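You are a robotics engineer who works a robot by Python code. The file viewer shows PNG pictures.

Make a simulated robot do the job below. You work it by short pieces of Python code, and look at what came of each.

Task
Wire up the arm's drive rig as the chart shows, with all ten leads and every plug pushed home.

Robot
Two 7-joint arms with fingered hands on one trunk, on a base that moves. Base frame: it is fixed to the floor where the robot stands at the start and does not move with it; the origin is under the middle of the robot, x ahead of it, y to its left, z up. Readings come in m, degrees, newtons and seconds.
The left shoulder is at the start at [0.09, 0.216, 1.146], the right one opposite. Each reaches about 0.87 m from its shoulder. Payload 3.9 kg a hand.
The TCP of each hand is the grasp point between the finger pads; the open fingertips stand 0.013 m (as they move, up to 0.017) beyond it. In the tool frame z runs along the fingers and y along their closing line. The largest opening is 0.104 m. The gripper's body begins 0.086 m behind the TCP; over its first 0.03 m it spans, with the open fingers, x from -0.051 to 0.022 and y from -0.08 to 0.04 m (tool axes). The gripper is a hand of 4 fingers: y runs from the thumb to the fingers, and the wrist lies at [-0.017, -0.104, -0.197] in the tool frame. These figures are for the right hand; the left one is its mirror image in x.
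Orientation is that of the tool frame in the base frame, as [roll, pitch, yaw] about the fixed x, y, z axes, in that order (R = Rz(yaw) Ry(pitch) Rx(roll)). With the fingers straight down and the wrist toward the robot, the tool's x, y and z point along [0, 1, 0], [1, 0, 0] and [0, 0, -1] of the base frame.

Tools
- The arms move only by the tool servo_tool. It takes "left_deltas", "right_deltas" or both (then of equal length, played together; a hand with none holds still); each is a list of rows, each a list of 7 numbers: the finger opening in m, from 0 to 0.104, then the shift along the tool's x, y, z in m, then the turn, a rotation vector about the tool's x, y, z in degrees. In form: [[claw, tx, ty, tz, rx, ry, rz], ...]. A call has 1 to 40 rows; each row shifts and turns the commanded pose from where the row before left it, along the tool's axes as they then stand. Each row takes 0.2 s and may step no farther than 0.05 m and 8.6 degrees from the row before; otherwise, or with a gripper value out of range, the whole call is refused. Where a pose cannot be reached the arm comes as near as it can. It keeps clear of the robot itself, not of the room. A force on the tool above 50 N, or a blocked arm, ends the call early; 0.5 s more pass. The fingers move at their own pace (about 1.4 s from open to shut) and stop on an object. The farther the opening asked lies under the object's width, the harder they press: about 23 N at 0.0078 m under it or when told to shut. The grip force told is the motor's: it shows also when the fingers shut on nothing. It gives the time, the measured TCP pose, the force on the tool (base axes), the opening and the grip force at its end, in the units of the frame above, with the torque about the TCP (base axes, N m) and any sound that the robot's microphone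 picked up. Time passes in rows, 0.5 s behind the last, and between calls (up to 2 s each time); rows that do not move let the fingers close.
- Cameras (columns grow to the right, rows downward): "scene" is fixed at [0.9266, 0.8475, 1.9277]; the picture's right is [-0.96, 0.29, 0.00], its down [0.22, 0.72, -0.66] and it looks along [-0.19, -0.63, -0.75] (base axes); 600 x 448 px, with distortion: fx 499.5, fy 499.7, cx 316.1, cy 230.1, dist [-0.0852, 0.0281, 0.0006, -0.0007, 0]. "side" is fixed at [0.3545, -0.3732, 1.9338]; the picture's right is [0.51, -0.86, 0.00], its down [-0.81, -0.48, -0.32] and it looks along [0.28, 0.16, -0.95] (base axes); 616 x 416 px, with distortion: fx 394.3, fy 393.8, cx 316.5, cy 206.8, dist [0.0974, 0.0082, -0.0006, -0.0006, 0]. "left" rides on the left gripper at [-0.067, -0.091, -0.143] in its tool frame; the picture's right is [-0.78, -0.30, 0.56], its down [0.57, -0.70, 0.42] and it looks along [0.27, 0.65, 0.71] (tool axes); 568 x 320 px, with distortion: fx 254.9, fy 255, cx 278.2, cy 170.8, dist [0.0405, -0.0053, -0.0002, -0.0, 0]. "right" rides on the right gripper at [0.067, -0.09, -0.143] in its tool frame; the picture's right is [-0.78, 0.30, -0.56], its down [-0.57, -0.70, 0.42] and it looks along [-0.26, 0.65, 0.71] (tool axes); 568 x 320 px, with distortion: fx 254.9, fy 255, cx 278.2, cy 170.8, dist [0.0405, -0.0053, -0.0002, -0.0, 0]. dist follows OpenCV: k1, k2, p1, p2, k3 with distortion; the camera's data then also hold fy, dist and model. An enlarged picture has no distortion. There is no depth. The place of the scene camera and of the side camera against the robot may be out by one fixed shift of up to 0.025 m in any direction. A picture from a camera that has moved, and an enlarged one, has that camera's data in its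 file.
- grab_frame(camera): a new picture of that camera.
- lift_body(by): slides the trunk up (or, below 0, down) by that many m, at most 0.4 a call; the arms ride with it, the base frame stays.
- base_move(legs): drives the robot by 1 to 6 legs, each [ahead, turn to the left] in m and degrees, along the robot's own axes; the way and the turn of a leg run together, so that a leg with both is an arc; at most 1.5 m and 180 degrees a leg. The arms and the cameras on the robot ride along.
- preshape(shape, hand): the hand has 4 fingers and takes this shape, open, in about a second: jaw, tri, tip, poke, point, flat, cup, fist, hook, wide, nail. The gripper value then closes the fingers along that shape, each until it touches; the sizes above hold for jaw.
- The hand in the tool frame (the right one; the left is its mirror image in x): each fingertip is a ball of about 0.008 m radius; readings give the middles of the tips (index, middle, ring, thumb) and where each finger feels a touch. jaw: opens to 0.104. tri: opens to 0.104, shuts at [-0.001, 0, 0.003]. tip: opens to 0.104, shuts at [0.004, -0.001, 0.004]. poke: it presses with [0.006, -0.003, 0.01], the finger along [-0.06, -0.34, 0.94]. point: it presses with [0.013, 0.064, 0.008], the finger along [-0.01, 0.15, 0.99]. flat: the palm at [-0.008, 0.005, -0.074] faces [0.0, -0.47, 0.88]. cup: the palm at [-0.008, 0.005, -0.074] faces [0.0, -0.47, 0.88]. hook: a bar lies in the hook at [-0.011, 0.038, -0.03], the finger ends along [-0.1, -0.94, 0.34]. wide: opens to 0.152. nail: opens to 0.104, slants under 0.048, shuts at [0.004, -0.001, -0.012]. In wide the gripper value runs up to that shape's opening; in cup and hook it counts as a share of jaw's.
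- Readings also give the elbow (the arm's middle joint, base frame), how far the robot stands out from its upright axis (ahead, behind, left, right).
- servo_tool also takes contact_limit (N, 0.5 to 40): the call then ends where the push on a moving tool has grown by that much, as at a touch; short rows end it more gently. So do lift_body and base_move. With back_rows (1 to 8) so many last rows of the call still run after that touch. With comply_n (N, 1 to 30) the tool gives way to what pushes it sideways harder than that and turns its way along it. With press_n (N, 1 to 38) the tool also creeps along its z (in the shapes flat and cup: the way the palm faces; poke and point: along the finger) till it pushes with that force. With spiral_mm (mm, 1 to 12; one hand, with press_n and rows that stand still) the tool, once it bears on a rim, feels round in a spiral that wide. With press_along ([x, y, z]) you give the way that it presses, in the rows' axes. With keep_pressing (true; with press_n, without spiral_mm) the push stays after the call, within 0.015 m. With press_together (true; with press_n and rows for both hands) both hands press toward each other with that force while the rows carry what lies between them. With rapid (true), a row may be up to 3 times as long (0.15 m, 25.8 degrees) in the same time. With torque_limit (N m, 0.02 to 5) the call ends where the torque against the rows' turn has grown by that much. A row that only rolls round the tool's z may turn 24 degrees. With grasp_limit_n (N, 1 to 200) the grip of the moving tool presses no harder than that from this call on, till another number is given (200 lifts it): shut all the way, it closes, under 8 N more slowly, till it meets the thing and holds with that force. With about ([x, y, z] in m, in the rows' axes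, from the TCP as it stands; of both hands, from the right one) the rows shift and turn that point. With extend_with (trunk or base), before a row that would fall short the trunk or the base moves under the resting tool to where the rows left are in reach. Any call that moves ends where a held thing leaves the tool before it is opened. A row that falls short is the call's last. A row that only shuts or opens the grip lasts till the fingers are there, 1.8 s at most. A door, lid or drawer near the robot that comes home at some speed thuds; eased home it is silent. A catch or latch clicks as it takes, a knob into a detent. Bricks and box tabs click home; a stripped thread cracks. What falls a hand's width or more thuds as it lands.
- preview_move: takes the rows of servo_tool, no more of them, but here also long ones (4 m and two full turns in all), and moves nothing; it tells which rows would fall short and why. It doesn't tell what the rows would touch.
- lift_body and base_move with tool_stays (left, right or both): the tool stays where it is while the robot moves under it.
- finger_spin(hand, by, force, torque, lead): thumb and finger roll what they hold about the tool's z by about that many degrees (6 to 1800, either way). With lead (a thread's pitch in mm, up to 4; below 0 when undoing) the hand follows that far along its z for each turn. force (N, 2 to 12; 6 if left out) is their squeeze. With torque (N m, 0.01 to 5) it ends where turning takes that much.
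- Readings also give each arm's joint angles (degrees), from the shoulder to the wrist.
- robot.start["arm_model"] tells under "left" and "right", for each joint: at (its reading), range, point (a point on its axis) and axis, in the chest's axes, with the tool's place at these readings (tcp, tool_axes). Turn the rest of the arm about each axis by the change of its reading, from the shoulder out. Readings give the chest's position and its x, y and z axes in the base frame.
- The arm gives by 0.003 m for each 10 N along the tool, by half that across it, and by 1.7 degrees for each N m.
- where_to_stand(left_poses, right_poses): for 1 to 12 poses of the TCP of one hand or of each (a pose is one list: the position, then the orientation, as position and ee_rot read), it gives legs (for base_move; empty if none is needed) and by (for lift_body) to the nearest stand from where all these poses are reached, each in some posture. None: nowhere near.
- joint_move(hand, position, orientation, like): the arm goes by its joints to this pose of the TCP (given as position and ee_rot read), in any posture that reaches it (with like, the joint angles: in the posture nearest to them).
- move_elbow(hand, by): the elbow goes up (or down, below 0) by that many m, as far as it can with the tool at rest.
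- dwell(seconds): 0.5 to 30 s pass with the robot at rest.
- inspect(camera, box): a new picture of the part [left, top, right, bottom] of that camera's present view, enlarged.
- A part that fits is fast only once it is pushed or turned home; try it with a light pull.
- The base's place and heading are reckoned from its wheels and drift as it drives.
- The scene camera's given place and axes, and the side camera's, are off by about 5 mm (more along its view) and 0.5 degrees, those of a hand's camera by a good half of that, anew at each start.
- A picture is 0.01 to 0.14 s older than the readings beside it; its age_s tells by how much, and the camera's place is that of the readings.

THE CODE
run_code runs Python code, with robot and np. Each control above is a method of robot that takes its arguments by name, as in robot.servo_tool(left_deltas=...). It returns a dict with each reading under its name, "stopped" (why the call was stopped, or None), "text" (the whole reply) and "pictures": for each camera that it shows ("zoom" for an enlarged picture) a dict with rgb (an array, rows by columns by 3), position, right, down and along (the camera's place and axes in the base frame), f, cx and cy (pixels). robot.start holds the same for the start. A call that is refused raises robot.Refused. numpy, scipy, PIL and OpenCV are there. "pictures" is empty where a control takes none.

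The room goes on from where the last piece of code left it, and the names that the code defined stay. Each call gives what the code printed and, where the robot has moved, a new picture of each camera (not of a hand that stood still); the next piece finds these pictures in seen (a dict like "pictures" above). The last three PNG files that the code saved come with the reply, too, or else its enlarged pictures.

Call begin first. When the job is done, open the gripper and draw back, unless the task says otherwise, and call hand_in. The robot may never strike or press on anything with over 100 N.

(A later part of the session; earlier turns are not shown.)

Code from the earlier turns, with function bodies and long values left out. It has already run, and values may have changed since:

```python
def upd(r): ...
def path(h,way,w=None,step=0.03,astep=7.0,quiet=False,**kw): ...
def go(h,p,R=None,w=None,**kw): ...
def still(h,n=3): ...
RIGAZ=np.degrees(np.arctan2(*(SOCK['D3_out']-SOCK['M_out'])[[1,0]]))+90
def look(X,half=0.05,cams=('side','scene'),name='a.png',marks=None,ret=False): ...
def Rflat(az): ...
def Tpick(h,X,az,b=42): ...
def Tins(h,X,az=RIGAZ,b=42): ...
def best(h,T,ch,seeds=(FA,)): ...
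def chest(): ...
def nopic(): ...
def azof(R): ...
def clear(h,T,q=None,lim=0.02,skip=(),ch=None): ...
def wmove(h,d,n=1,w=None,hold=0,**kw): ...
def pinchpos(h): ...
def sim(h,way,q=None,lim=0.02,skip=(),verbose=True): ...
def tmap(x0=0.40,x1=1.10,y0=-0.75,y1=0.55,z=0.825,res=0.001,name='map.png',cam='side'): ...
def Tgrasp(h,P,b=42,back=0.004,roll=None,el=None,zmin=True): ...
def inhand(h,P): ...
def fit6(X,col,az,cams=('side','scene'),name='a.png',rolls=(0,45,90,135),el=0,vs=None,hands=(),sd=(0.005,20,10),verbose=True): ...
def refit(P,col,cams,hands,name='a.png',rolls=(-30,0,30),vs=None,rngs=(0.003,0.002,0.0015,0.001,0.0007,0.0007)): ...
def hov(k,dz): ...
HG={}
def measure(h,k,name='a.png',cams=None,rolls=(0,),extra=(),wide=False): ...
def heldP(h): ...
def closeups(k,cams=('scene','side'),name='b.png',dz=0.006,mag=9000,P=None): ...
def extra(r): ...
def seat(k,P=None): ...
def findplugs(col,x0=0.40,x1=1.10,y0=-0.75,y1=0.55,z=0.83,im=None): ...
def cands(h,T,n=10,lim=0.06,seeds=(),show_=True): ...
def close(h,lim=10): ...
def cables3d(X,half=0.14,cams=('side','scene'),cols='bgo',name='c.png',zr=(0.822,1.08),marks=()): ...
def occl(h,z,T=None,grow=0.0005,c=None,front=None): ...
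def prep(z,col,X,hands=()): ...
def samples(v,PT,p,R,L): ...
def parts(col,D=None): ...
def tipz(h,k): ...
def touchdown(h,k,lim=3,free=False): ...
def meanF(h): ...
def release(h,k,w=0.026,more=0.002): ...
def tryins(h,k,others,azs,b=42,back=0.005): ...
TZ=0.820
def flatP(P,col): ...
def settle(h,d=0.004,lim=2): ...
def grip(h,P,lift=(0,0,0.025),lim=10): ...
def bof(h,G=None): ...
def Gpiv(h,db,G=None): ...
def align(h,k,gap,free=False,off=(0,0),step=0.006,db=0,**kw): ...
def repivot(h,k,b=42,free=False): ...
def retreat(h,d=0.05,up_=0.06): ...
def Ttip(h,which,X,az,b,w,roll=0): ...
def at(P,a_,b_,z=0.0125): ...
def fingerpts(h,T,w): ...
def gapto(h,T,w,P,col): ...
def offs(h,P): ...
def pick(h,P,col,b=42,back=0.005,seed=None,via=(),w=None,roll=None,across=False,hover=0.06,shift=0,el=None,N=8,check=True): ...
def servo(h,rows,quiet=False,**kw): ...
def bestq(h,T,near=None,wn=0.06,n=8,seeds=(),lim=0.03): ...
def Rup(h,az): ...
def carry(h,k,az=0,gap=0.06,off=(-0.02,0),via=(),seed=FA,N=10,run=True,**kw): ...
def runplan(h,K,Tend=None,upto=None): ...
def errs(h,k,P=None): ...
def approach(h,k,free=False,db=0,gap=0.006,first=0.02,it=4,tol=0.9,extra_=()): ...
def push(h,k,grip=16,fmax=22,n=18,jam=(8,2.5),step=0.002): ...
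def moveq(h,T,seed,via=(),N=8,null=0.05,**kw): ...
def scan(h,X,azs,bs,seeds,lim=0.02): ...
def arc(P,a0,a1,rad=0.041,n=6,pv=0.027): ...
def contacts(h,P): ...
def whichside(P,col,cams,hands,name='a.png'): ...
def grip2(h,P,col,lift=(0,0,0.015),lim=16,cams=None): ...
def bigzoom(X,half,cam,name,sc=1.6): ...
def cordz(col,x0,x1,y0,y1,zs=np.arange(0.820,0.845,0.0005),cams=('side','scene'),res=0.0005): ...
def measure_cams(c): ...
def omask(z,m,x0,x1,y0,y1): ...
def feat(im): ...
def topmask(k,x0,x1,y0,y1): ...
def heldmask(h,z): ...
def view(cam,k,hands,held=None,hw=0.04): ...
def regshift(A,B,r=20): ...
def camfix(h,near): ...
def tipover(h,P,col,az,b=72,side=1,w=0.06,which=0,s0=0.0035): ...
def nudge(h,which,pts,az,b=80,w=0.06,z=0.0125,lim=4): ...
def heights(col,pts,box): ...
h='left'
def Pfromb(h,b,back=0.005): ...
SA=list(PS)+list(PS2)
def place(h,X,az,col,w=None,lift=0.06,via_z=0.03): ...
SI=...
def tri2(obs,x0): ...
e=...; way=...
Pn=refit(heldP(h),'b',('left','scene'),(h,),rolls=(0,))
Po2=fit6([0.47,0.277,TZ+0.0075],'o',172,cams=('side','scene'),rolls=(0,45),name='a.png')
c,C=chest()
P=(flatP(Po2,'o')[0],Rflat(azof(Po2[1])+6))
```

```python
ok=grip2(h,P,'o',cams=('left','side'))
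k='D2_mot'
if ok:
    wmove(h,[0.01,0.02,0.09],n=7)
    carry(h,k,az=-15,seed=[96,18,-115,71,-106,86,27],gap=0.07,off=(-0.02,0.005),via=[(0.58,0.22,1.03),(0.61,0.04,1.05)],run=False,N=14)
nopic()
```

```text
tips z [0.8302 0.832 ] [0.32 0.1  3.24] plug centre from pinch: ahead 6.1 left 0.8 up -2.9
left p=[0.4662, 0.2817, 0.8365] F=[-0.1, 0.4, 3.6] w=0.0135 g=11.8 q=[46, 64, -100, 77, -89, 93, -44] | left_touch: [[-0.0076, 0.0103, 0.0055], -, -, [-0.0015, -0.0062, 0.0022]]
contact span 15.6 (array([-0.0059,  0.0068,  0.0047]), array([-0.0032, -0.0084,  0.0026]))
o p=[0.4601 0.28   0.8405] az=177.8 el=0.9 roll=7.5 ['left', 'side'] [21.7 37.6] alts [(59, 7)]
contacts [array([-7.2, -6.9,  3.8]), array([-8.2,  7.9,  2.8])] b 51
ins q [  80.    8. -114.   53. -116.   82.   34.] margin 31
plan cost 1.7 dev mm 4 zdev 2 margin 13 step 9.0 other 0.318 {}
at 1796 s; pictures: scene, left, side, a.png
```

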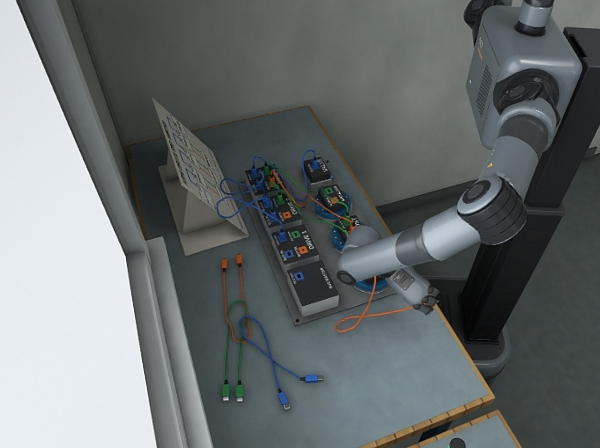

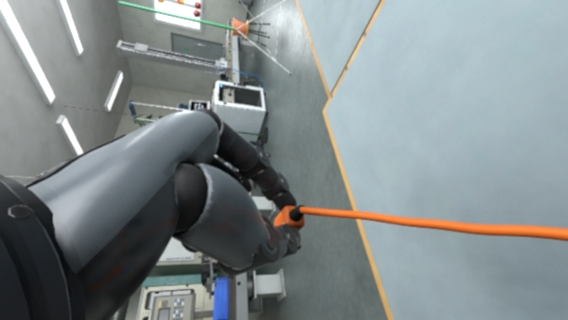

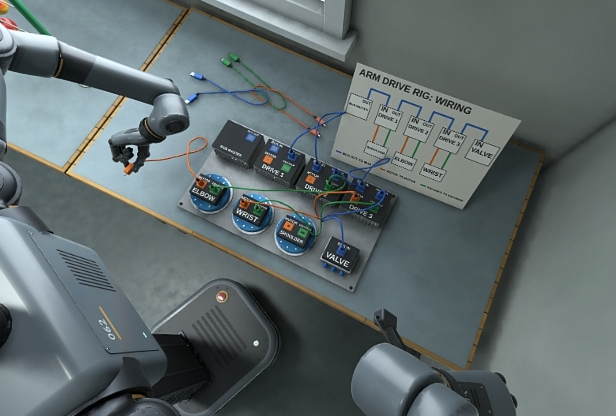

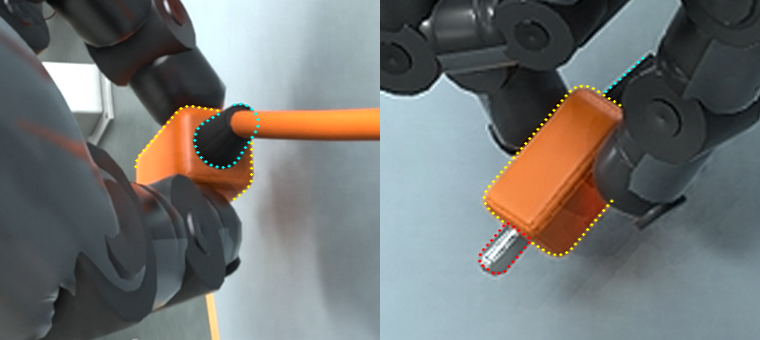

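```python
runplan(h,carry.K,carry.T,upto=10);print(pinchpos(h),meanF(h))
look([0.62,0.14,0.9],0.15,cams=('side','scene'),name='b.png');nopic()
```

```text
left q [ 86.  60. -97. 106. -96.  96.  15.] wanted [ 88.  60. -99. 106. -95.  95.  15.] 
[0.6115 0.0414 1.0493] [ 0.25  0.07 -0.14]
at 1804 s; pictures: scene, left, side, b.png
```

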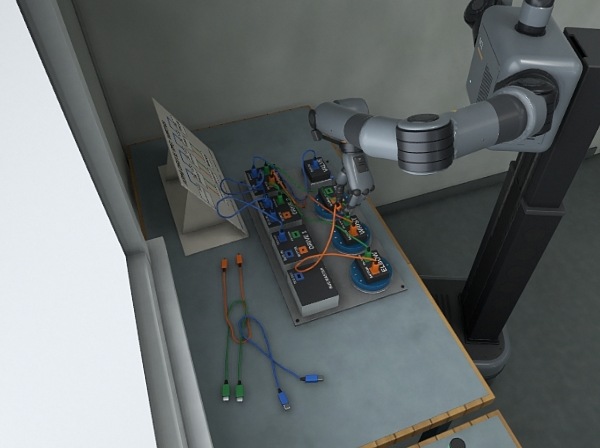

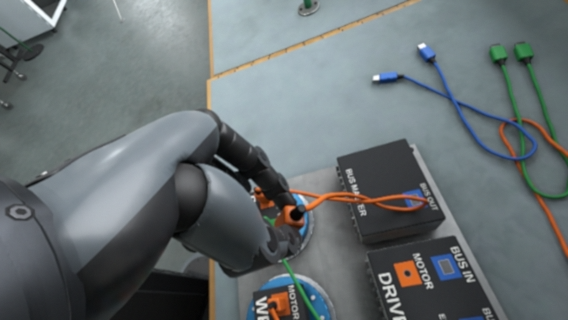

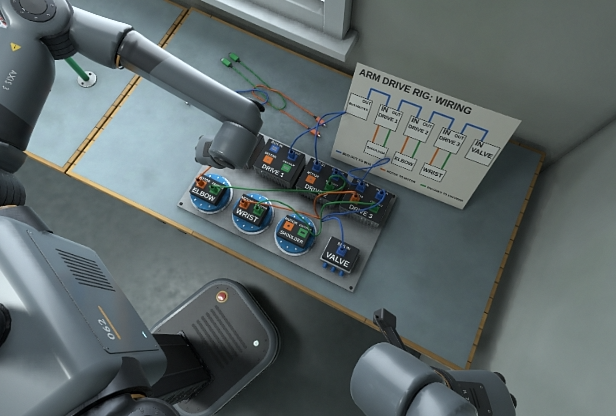

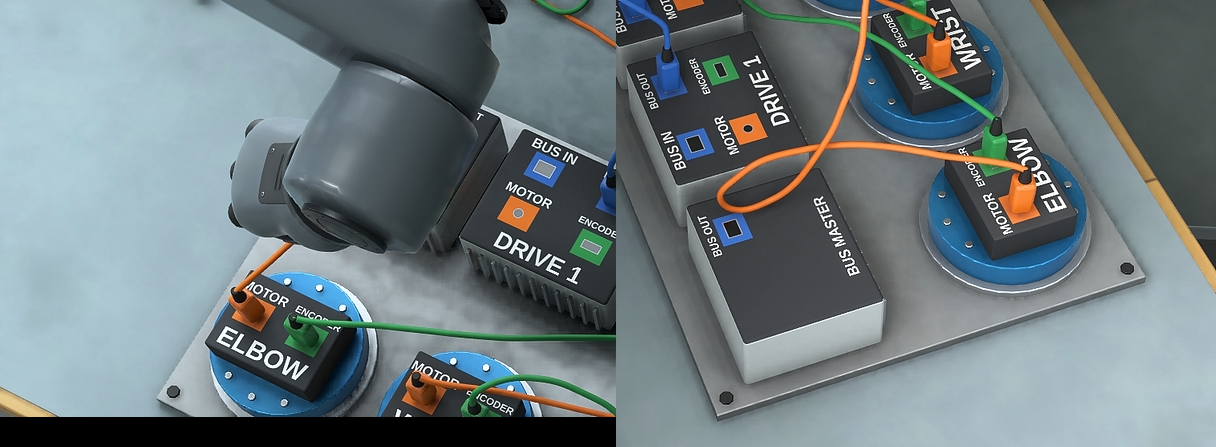

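```python
runplan(h,carry.K[9:],carry.T)
measure(h,k,wide=True)
look([0.66,0.0,0.9],0.15,cams=('scene','left'),name='b.png');nopic()
```

```text
left q [  91.   17. -113.   72. -111.   88.   39.] wanted [  92.   17. -113.   72. -110.   87.   39.] 
D2_mot: tip dx -21.1 dy 8.3 dz 72.2 | lean x 1.0 y 4.4 twist -21.6 | b 51 ['left', 'scene'] [24.1 24.4] g 7.3
at 1809 s; pictures: scene, left, side, a.png, b.png
```

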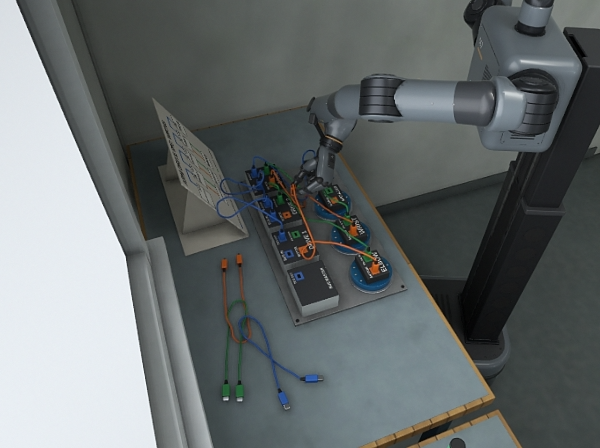

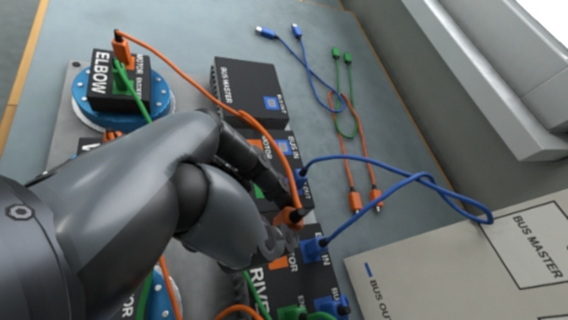

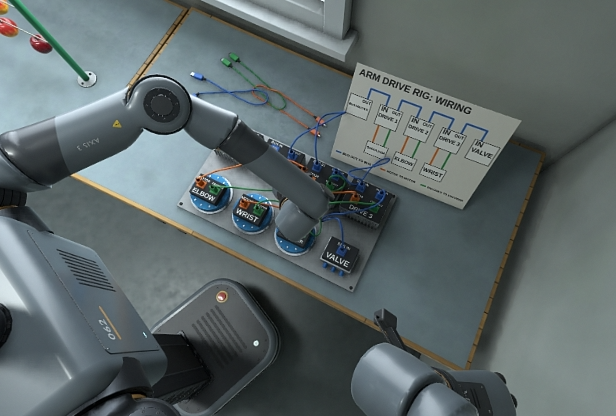

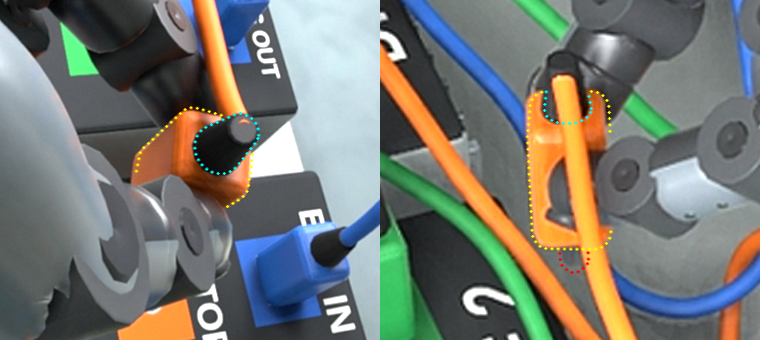

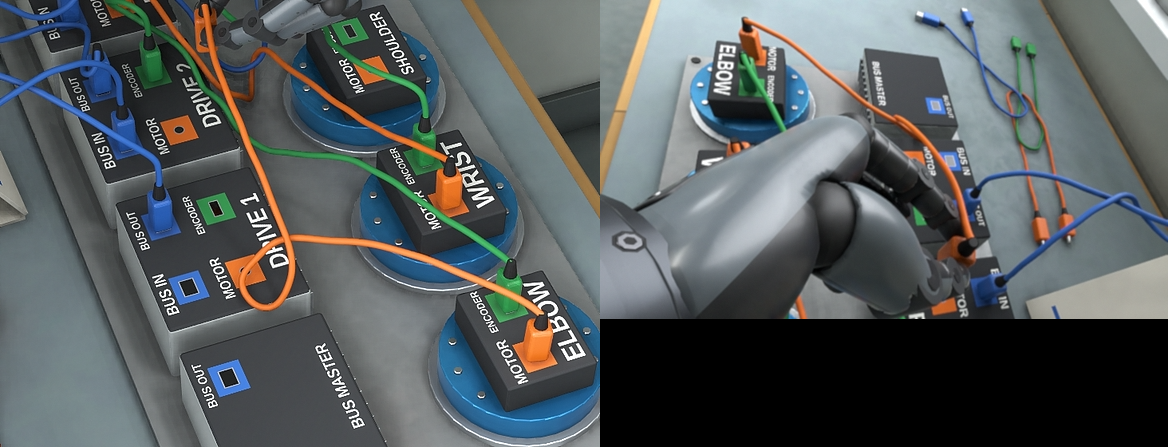

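```python
ok=approach(h,k,free=True,db=2,tol=0.8);print(ok)
if ok:touchdown(h,k)
closeups(k,('scene','left'));nopic()
```

```text
D2_mot: tip dx 1.0 dy -1.7 dz 19.6 | lean x -2.6 y -0.6 twist -18.7 | b 52 ['left', 'scene'] [23.8 24.4] g 7.4
D2_mot: tip dx -1.0 dy 0.3 dz 6.3 | lean x -2.7 y -0.3 twist -18.3 | b 52 ['left', 'scene'] [22.7 19.2] g 7.1
D2_mot: tip dx 0.2 dy 0.0 dz 6.1 | lean x -2.5 y -0.1 twist -19.5 | b 52 ['left', 'scene'] [23.2 19.9] g 7.6
True
touch: tip z -1.1 [0.2, 0.0, 0.9] stopped
at 1816 s; pictures: scene, left, side, a.png, b.png
```

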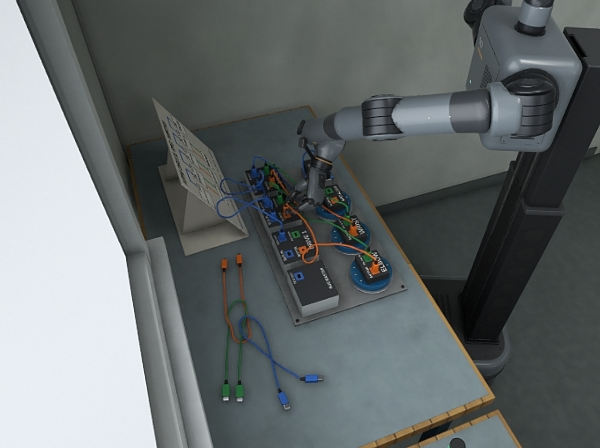

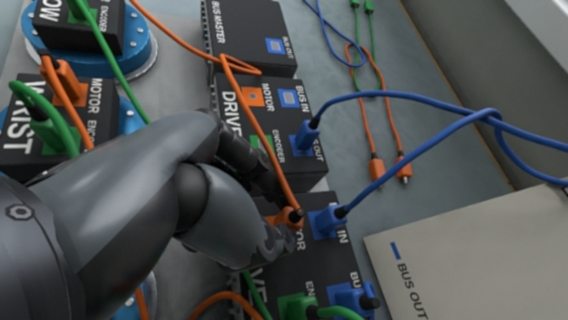

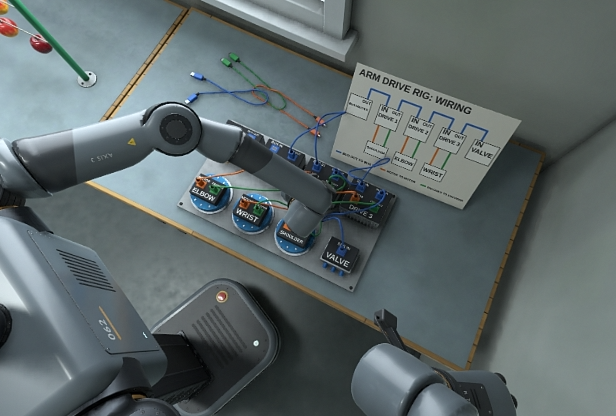

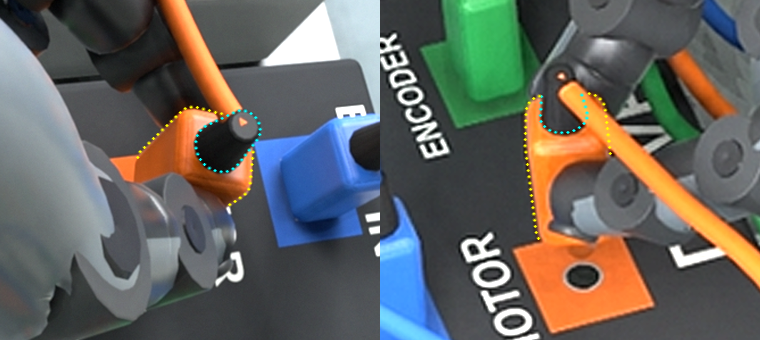

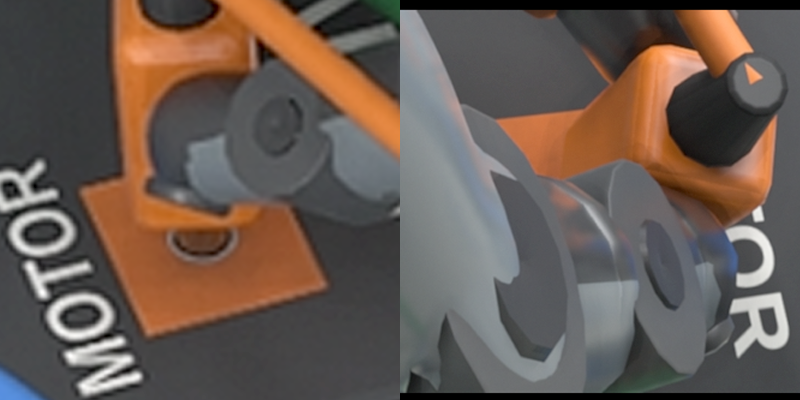

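```python
if push(h,k,jam=(7,2.0)):
    release(h,k,w=0.022,more=0.001);retreat(h,0.035,0.09)
closeups(k,('scene','left'))
look([0.66,0.0,0.9],0.13,cams=('scene','left'),name='a.png');nopic()
```

```text
left p=[0.7035, -0.124, 0.9015] F=[0.4, 0.4, 9.1] w=0.0051 g=15.9 q=[81, 10, -114, 55, -114, 79, 34] | left_touch: [[-0.006, 0.0065, 0.0041], -, -, [0.0007, -0.0069, 0.003]] | heard: snap
push 1.3mm/3.7N 3.0mm/5.2N 3.8mm/7.9N 4.7mm/9.5N 6.1mm/12.3N 8.9mm/9.9N heard: snap F [-0.25 -0.22  9.87] g 15.9 
home F [-0.38  0.46 11.48] depth 9.2
at 1833 s; pictures: scene, left, side, b.png, a.png
```

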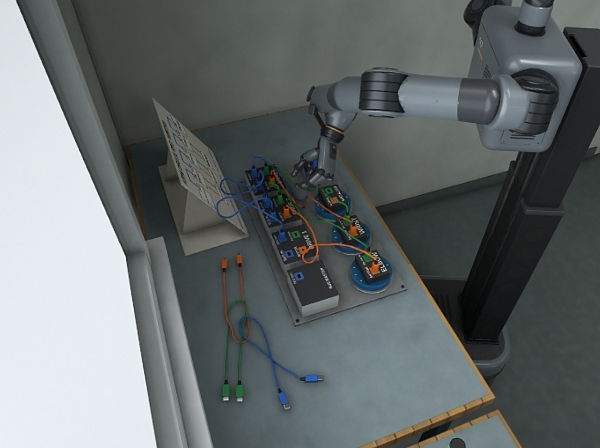

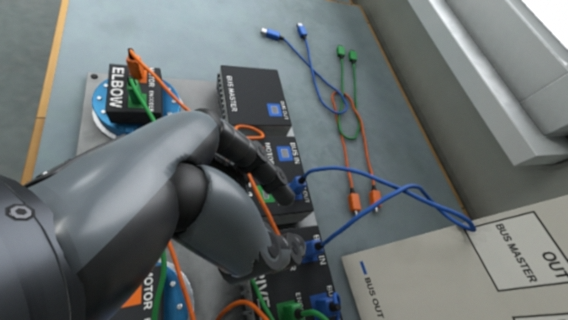

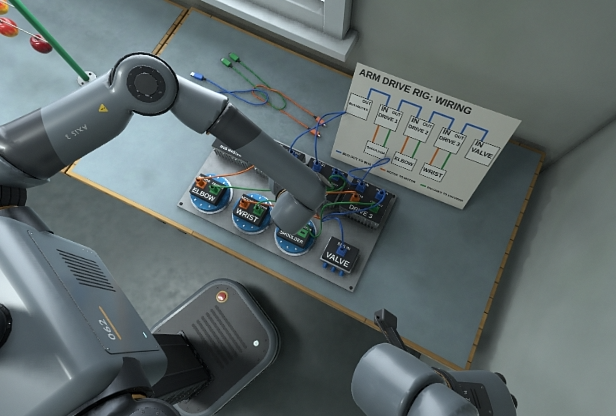

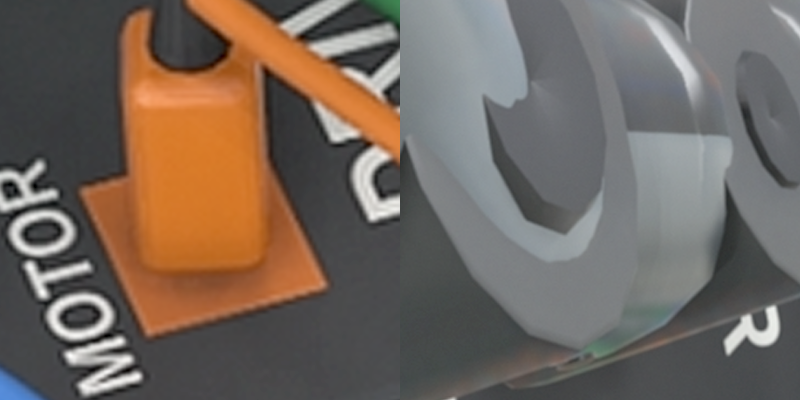

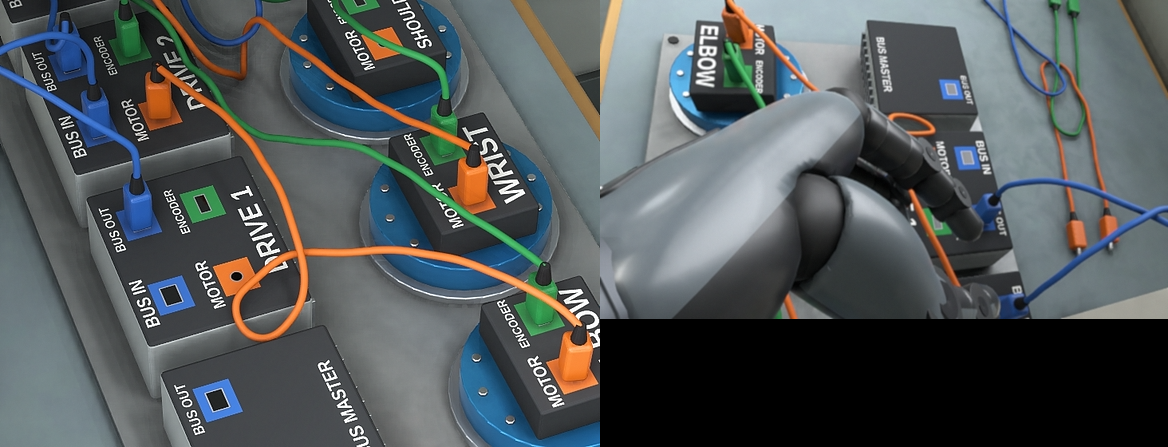

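```python
T=Tpick(h,[0.78,0.38,1.0],120,70);m,q=best(h,T,chest(),SA[:3]);print(m,q.round())
moveq(h,T,q,via=[(0.68,0.1,1.08)],N=12)
look([0.68,0.02,0.9],0.09,cams=('side','scene'),name='a.png');nopic()
```

```text
36.84071086324222 [  64.   87.  -89.   82. -127.   71.  -96.]
plan cost 2.8 dev mm 3 zdev 3 margin 19 step 13.0 other 0.297 {}
left q [  61.   86.  -86.   81. -128.   72.  -96.] wanted [  62.   87.  -87.   82. -128.   72.  -96.]
at 1845 s; pictures: scene, left, side, a.png
```

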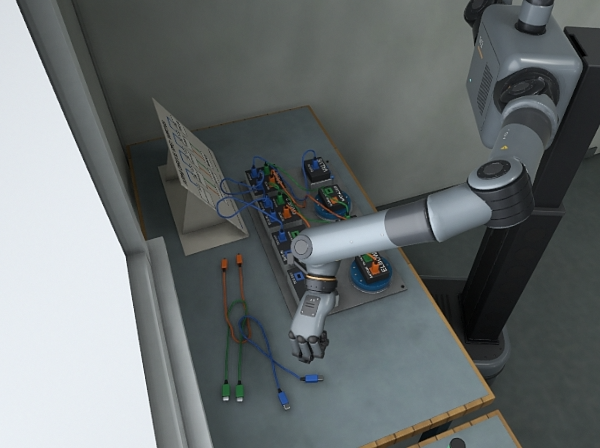

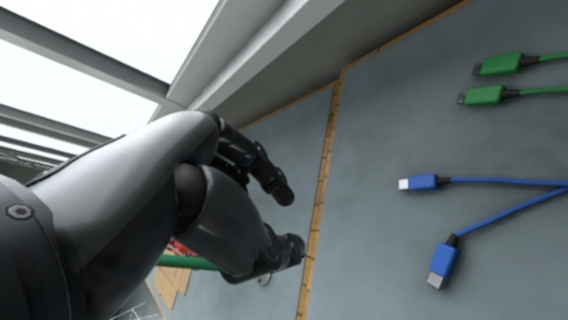

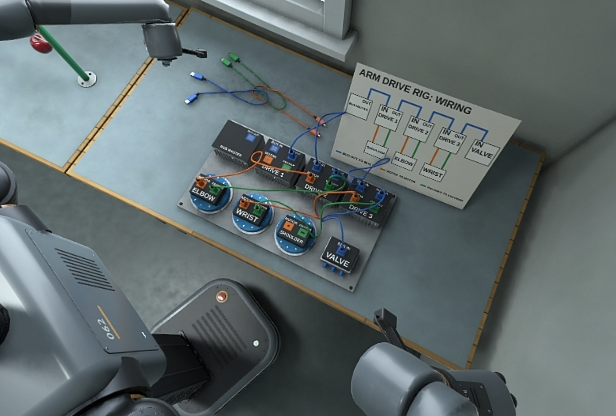

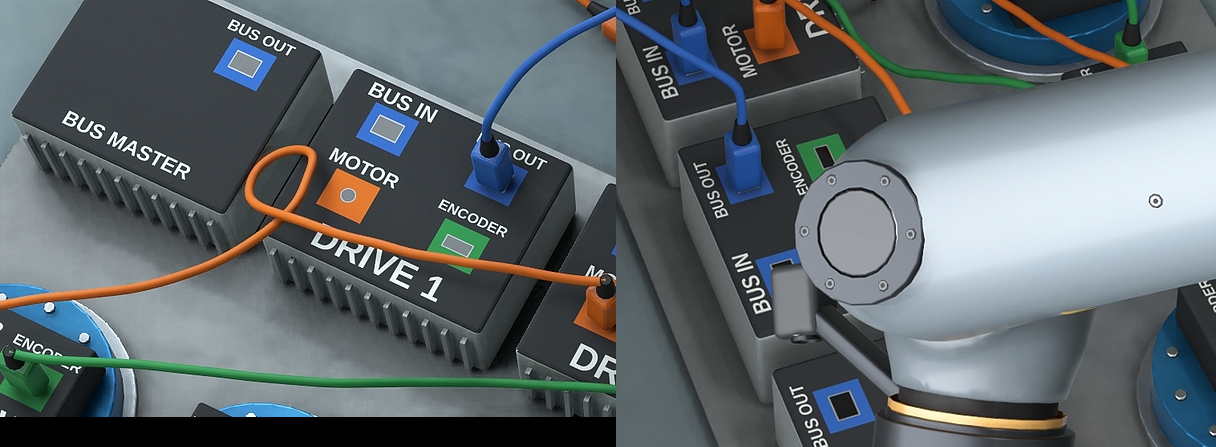

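```python
servo(h,[[0.004,0,0,0,0,0,0]]*2,quiet=True)
sw=[Tpick(h,X,100,88) for X in ([0.708,0.015,0.97],[0.708,0.015,0.894],[0.66,0.025,0.894],[0.625,0.03,0.885],[0.618,0.035,0.875])]
q,m,e,w=sim(h,[Tpick(h,[0.72,0.15,1.02],100,88)]+sw,lim=0.025)
nopic()
```

```text
sim margin 20 err 0.0 q [  65   53  -99  104 -144   80  -51] {'drives': ('itip', 5), 'WR': ('tIP', 12), 'p:WR_mot': ('tMCP', 23)}
at 1846 s; pictures: scene, left, side
```

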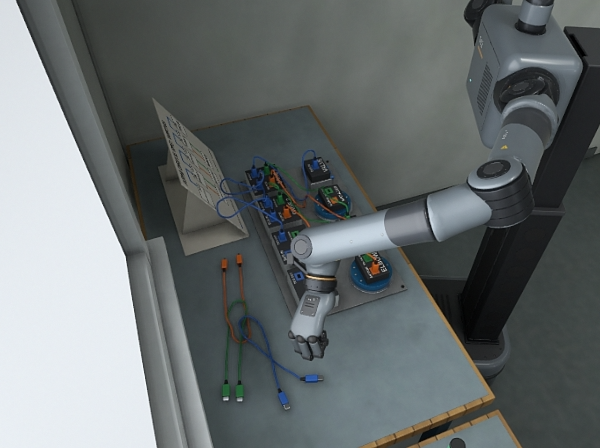

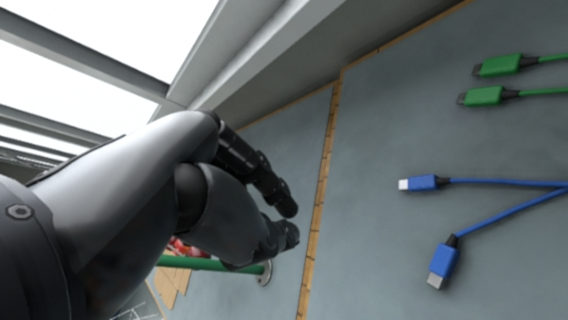

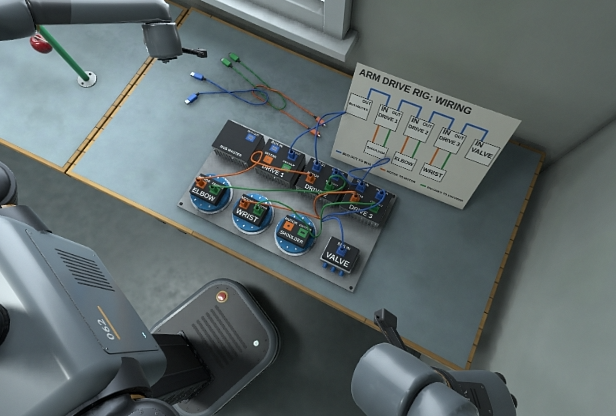

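```python
path(h,[Tpick(h,[0.72,0.15,1.02],100,88),sw[0]],step=0.015,astep=4,quiet=True)
r=path(h,sw[1:],step=0.005,contact_limit=3)
wmove(h,[0.012,0,0],n=2,contact_limit=3);wmove(h,[0.01,0.0,0.13],n=13,contact_limit=3)
go(h,*Tpick(h,[0.80,0.36,1.0],115,70),step=0.02,astep=5,quiet=True)
look([0.66,0.02,0.89],0.1,cams=('side',),name='a.png');nopic()
```

```text
left p=[0.6192, 0.0411, 0.8774] F=[0.4, -0.4, 0.6] w=0.0052 g=0.0 q=[57, 56, -88, 106, -149, 83, -57]
at 1870 s; pictures: scene, left, side, a.png
```

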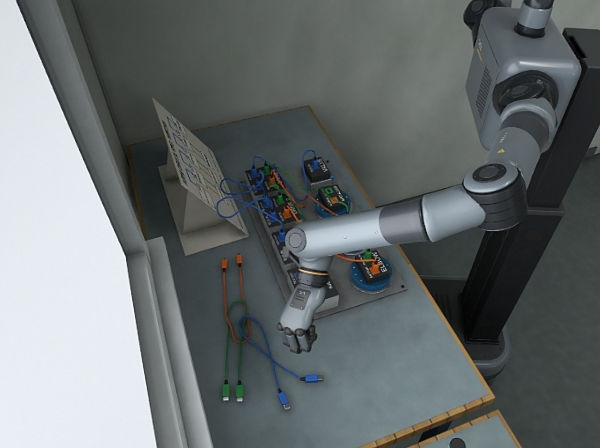

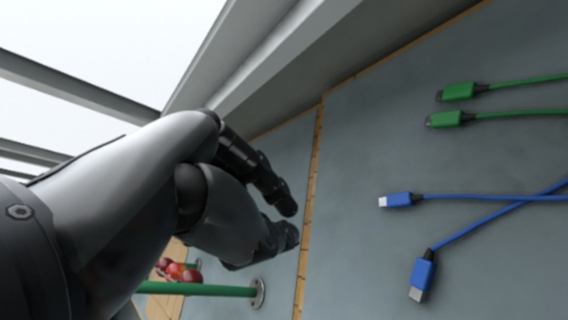

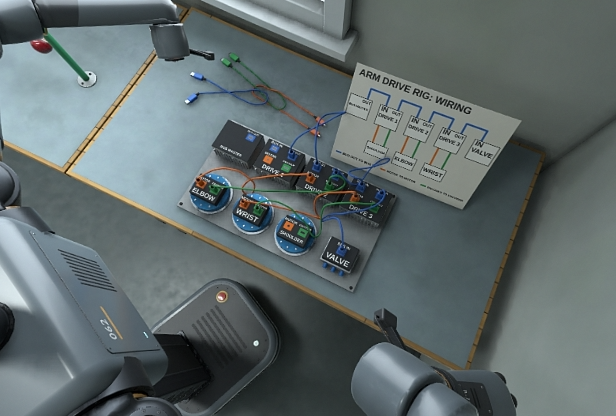

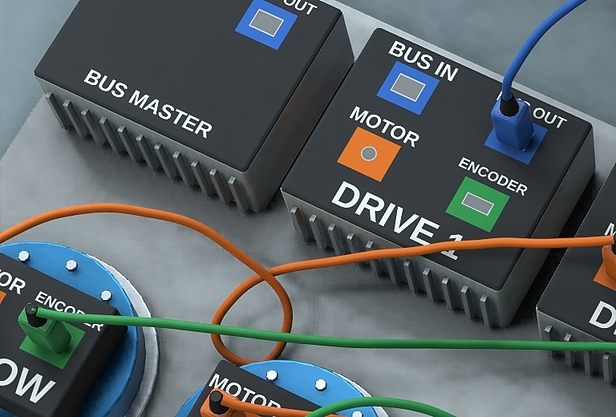

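```python
PL=fit6([0.858,0.388,TZ+0.007],'b',92,cams=('side','scene','left'),hands=(h,),rolls=(0,90),name='a.png')
PR=fit6([0.778,0.357,TZ+0.007],'b',170,cams=('side','scene','left'),hands=(h,),rolls=(0,90),name='b.png')
whichside(PL,'b',('side','scene','left'),(h,));whichside(PR,'b',('side','scene','left'),(h,))
c,C=chest()
for P in (PL,PR):
    T=Tgrasp(h,flatP(P,'b'),b=44,back=0.004,roll=2)
    print([(round(m),None if q is None else q.round().astype(int).tolist()) for m,q in [best(h,T,(c+[0,0,dz],C),SA[:2]+[[53,59,-108,75,-91,96,-51]]) for dz in(-0.11,-0.05,0)]],clear(h,T,None,0.02))
for k in ('D1_in','M_out'):
    T=Tins(h,hov(k,0.02),RIGAZ,47);print(k,[(round(m),None if q is None else q.round().astype(int).tolist()) for m,q in [best(h,T,(c+[0,0,dz],C),SI[:2]) for dz in(-0.11,-0.05,0)]],clear(h,T,None,0.012,skip=(k,)))
nopic()
```

```text
b p=[0.8542 0.3839 0.8279] az=98.8 el=-1.8 roll=2.3 ['side', 'scene', 'left'] [49.4 55.2 -5.9] coarse 2612 alts [(99, 2), (92, -83)]
b p=[0.7781 0.3537 0.8275] az=167.1 el=2.4 roll=-48.0 ['side', 'scene', 'left'] [34.8 39.2 23.2] coarse 3051 alts [(97, -48), (87, 34)]
side [(0, np.float64(51.5), array([0.8543, 0.3846, 0.827 ]), np.float64(98.9)), (90, np.float64(45.4), array([0.8541, 0.3834, 0.8281]), np.float64(98.2))]
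scene [(0, np.float64(53.8), array([0.8542, 0.3836, 0.827 ]), np.float64(98.6)), (90, np.float64(32.7), array([0.8548, 0.3843, 0.8281]), np.float64(97.5))]
left [(0, np.float64(49.2), array([0.8556, 0.3828, 0.827 ]), np.float64(98.5)), (90, np.float64(25.6), array([0.8559, 0.3816, 0.8281]), np.float64(97.3))]
side [(0, np.float64(55.4), array([0.7787, 0.3551, 0.8271]), np.float64(165.4)), (90, np.float64(55.6), array([0.7781, 0.3542, 0.8281]), np.float64(166.0))]
scene [(0, np.float64(51.8), array([0.7782, 0.3545, 0.8271]), np.float64(165.8)), (90, np.float64(43.4), array([0.7783, 0.3546, 0.8281]), np.float64(167.0))]
left [(0, np.float64(53.8), array([0.7796, 0.3533, 0.8271]), np.float64(165.8)), (90, np.float64(36.8), array([0.7795, 0.3523, 0.8281]), np.float64(166.9))]
[(30, [71, 59, -113, 53, -134, 63, -111]), (33, [63, 48, -113, 37, -131, 57, -110]), (3, [51, 32, -73, 8, -161, 49, -121])] []
[(-99, None), (-99, None), (-99, None)] []
D1_in [(27, [94, 37, -117, 82, -107, 88, 33]), (30, [86, 31, -117, 74, -111, 85, 34]), (31, [79, 27, -116, 65, -114, 83, 33])] [('drives', 'rPIP', 7)]
M_out [(28, [91, 51, -117, 94, -115, 87, 34]), (31, [84, 45, -116, 87, -119, 84, 36]), (30, [78, 40, -117, 79, -121, 81, 37])] [('drives', 'rPIP', 7)]
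at 1870 s; pictures: a.png, b.png
```

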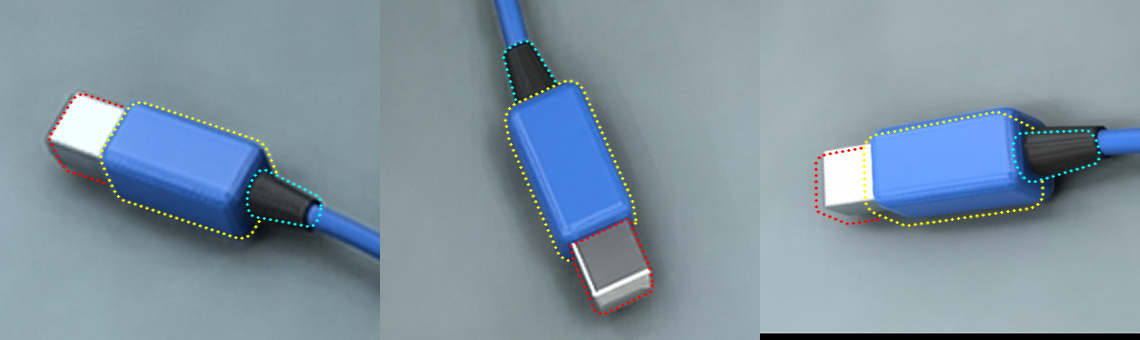

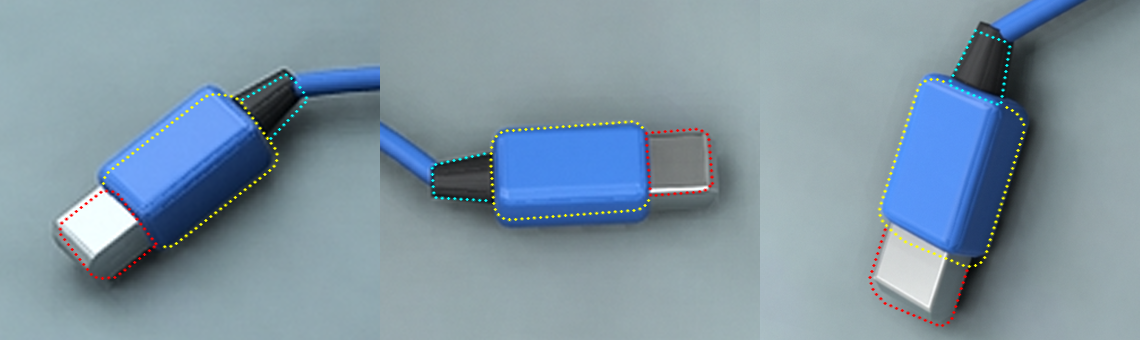

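```python
wmove(h,[0,0,0.05],n=3);upd(robot.lift_body(by=-0.105));still(h,1);print(chest()[0])
P=(np.array([0.8548,0.3838,TZ+0.007]),Rflat(98.7))
pick(h,P,'b',b=44,back=0.004,seed=[71,59,-113,53,-134,63,-111],hover=0.06,N=6)
look(P[0],0.035,cams=('left','scene'),name='b.png');nopic()
```

```text
[0.1151 0.0006 1.2353]
plan cost 0.4 dev mm 1 zdev 1 margin 29 step 5.0 other 0.477 {}
left q [  75.   67. -108.   63. -136.   68. -115.] wanted [  77.   66. -111.   63. -135.   67. -114.] 
at [ 1.3  0.  -0.8] tips z [0.8303 0.8312]
tips z [0.8285 0.8291]
plug centre from pinch: ahead 3.9 left -0.1 up -2.6
at 1885 s; pictures: scene, right, left, side, b.png
```

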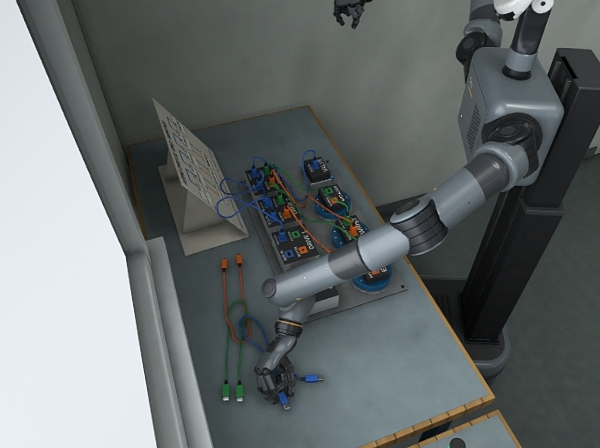

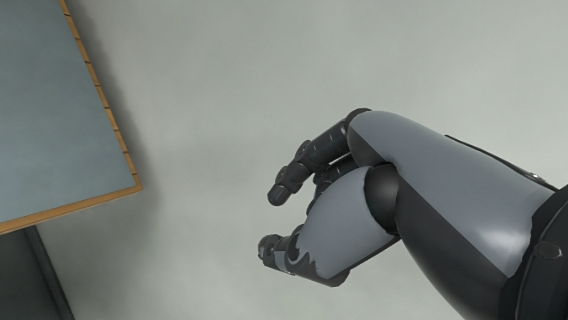

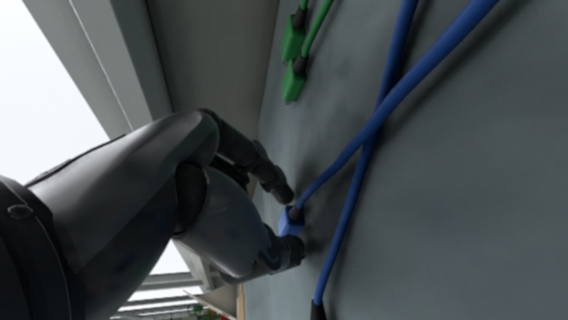

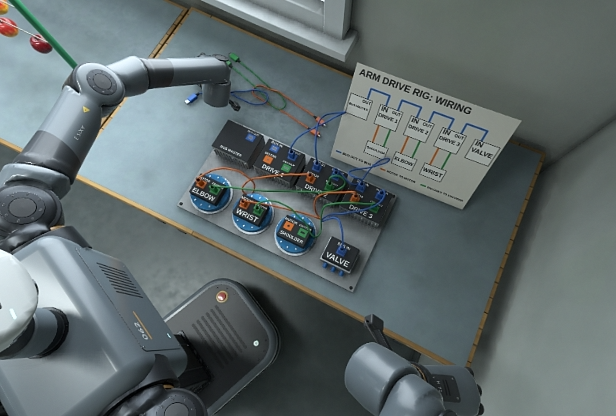

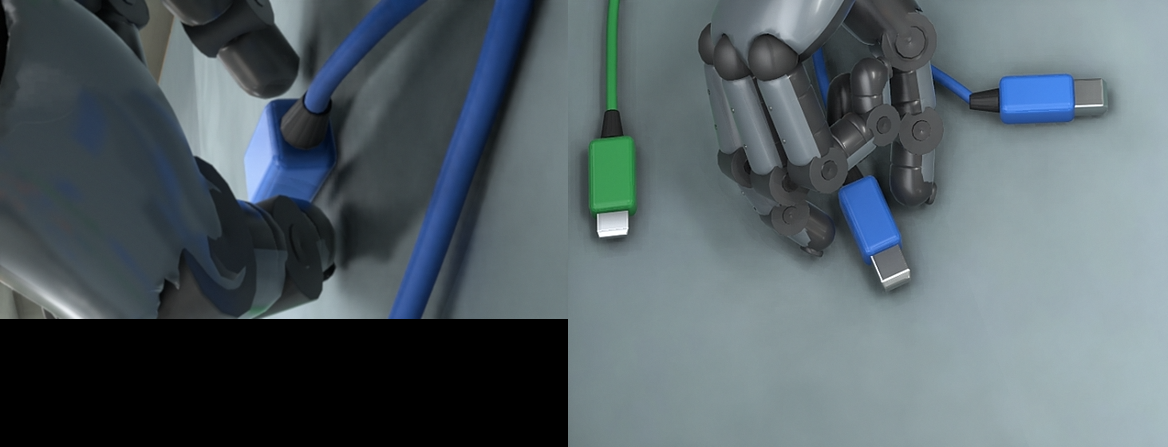

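```python
ok=grip2(h,P,'b',cams=('left','scene'))
k='D1_in'
if ok:
    wmove(h,[-0.01,-0.02,0.09],n=7)
    carry(h,k,az=0,seed=[94,37,-117,82,-107,88,33],gap=0.06,via=[(0.77,0.22,1.0)],run=True,N=10)
    measure(h,k,wide=True)
nopic()
```

```text
tips z [0.8289 0.8296] [-0.63 -0.29  2.97] plug centre from pinch: ahead 4.5 left -0.5 up -3.0
left p=[0.8552, 0.3829, 0.8357] F=[1.1, -0.1, 3.2] w=0.0093 g=12.0 q=[68, 59, -108, 52, -137, 64, -112] | left_touch: [[-0.0069, 0.0089, 0.0074], -, -, [0.001, -0.008, 0.0023]]
contact span 16.5 (array([-0.0058,  0.0064,  0.0052]), array([-0.0019, -0.0094,  0.0026]))
b p=[0.8545 0.3847 0.8413] az=94.2 el=-0.6 roll=5.1 ['left', 'scene'] [15.9 31.5] alts [(47, 5)]
contacts [array([-3.7, -8.5,  2.2]), array([-5. ,  8.7,  2.8])] b 44
ins q [  91.   40. -112.   81. -106.   87.   31.] margin 28
plan cost 2.5 dev mm 5 zdev 1 margin 17 step 15.0 other 0.359 {}
left q [  97.   47. -109.   92. -104.   93.   32.] wanted [  99.   46. -111.   92. -102.   92.   31.] 
D1_in: tip dx -22.8 dy 2.0 dz 60.6 | lean x -6.5 y -2.1 twist -1.6 | b 50 ['left', 'scene'] [24.4 30.2] g 7.0
at 1905 s; pictures: scene, left, side, a.png
```

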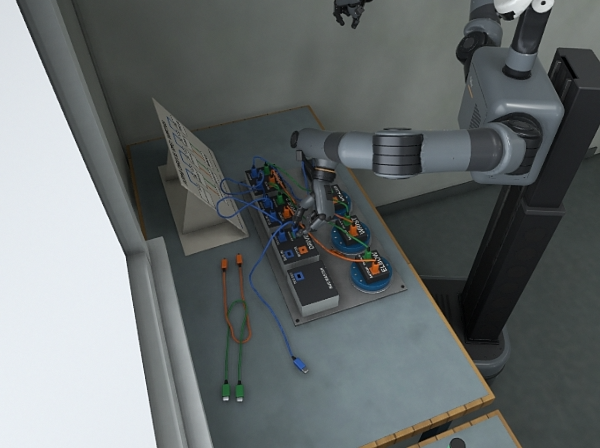

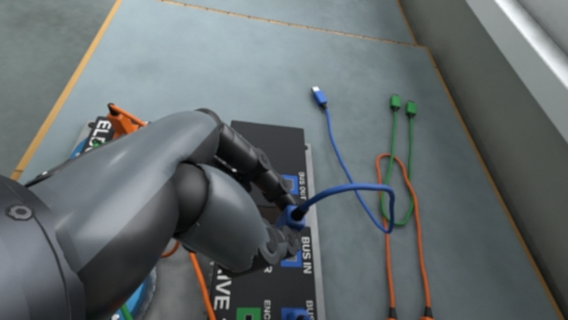

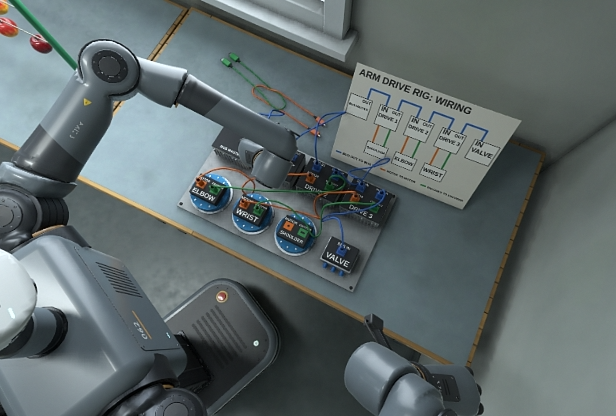

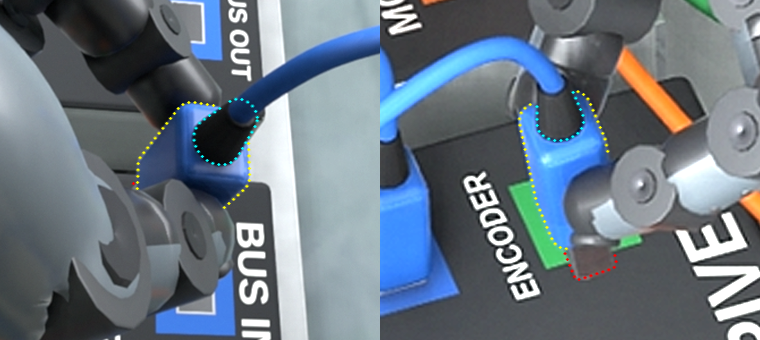

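```python
ok=approach(h,k,db=3,tol=0.8);print(ok)
if ok:
    touchdown(h,k)
    if tipz(h,k)<-1.5 and push(h,k,jam=(7,2.0)):
        release(h,k,w=0.025,more=0.001);retreat(h,0.04,0.09)
closeups(k,('scene','left'));nopic()
```

```text
D1_in: tip dx -0.0 dy -0.4 dz 18.8 | lean x -2.7 y 0.9 twist 0.6 | b 50 ['left', 'scene'] [26.5 24.6] g 7.1
D1_in: tip dx 0.2 dy 0.5 dz 5.2 | lean x -2.8 y -0.5 twist 0.7 | b 50 ['left', 'scene'] [24.5 26.7] g 7.4
True
touch: tip z -2.4 [-1.0, -0.2, 0.5] stopped 
left p=[0.7349, 0.0173, 0.8982] F=[-1.2, 2.6, 8.5] w=0.0086 g=16.4 q=[89, 38, -111, 81, -109, 89, 35] | left_touch: [[-0.0069, 0.0072, 0.0046], -, -, [-0.002, -0.0081, 0.0027]] | heard: snap
push 3.9mm/3.2N 5.4mm/3.2N 6.7mm/5.7N 6.4mm/7.2N 8.3mm/10.6N 8.9mm/11.0N 12.7mm/8.2N heard: snap F [-0.97  1.79  8.25] g 16.4 
home F [-0.56  1.49  9.69] depth 12.9
at 1929 s; pictures: scene, left, side, a.png, b.png
```

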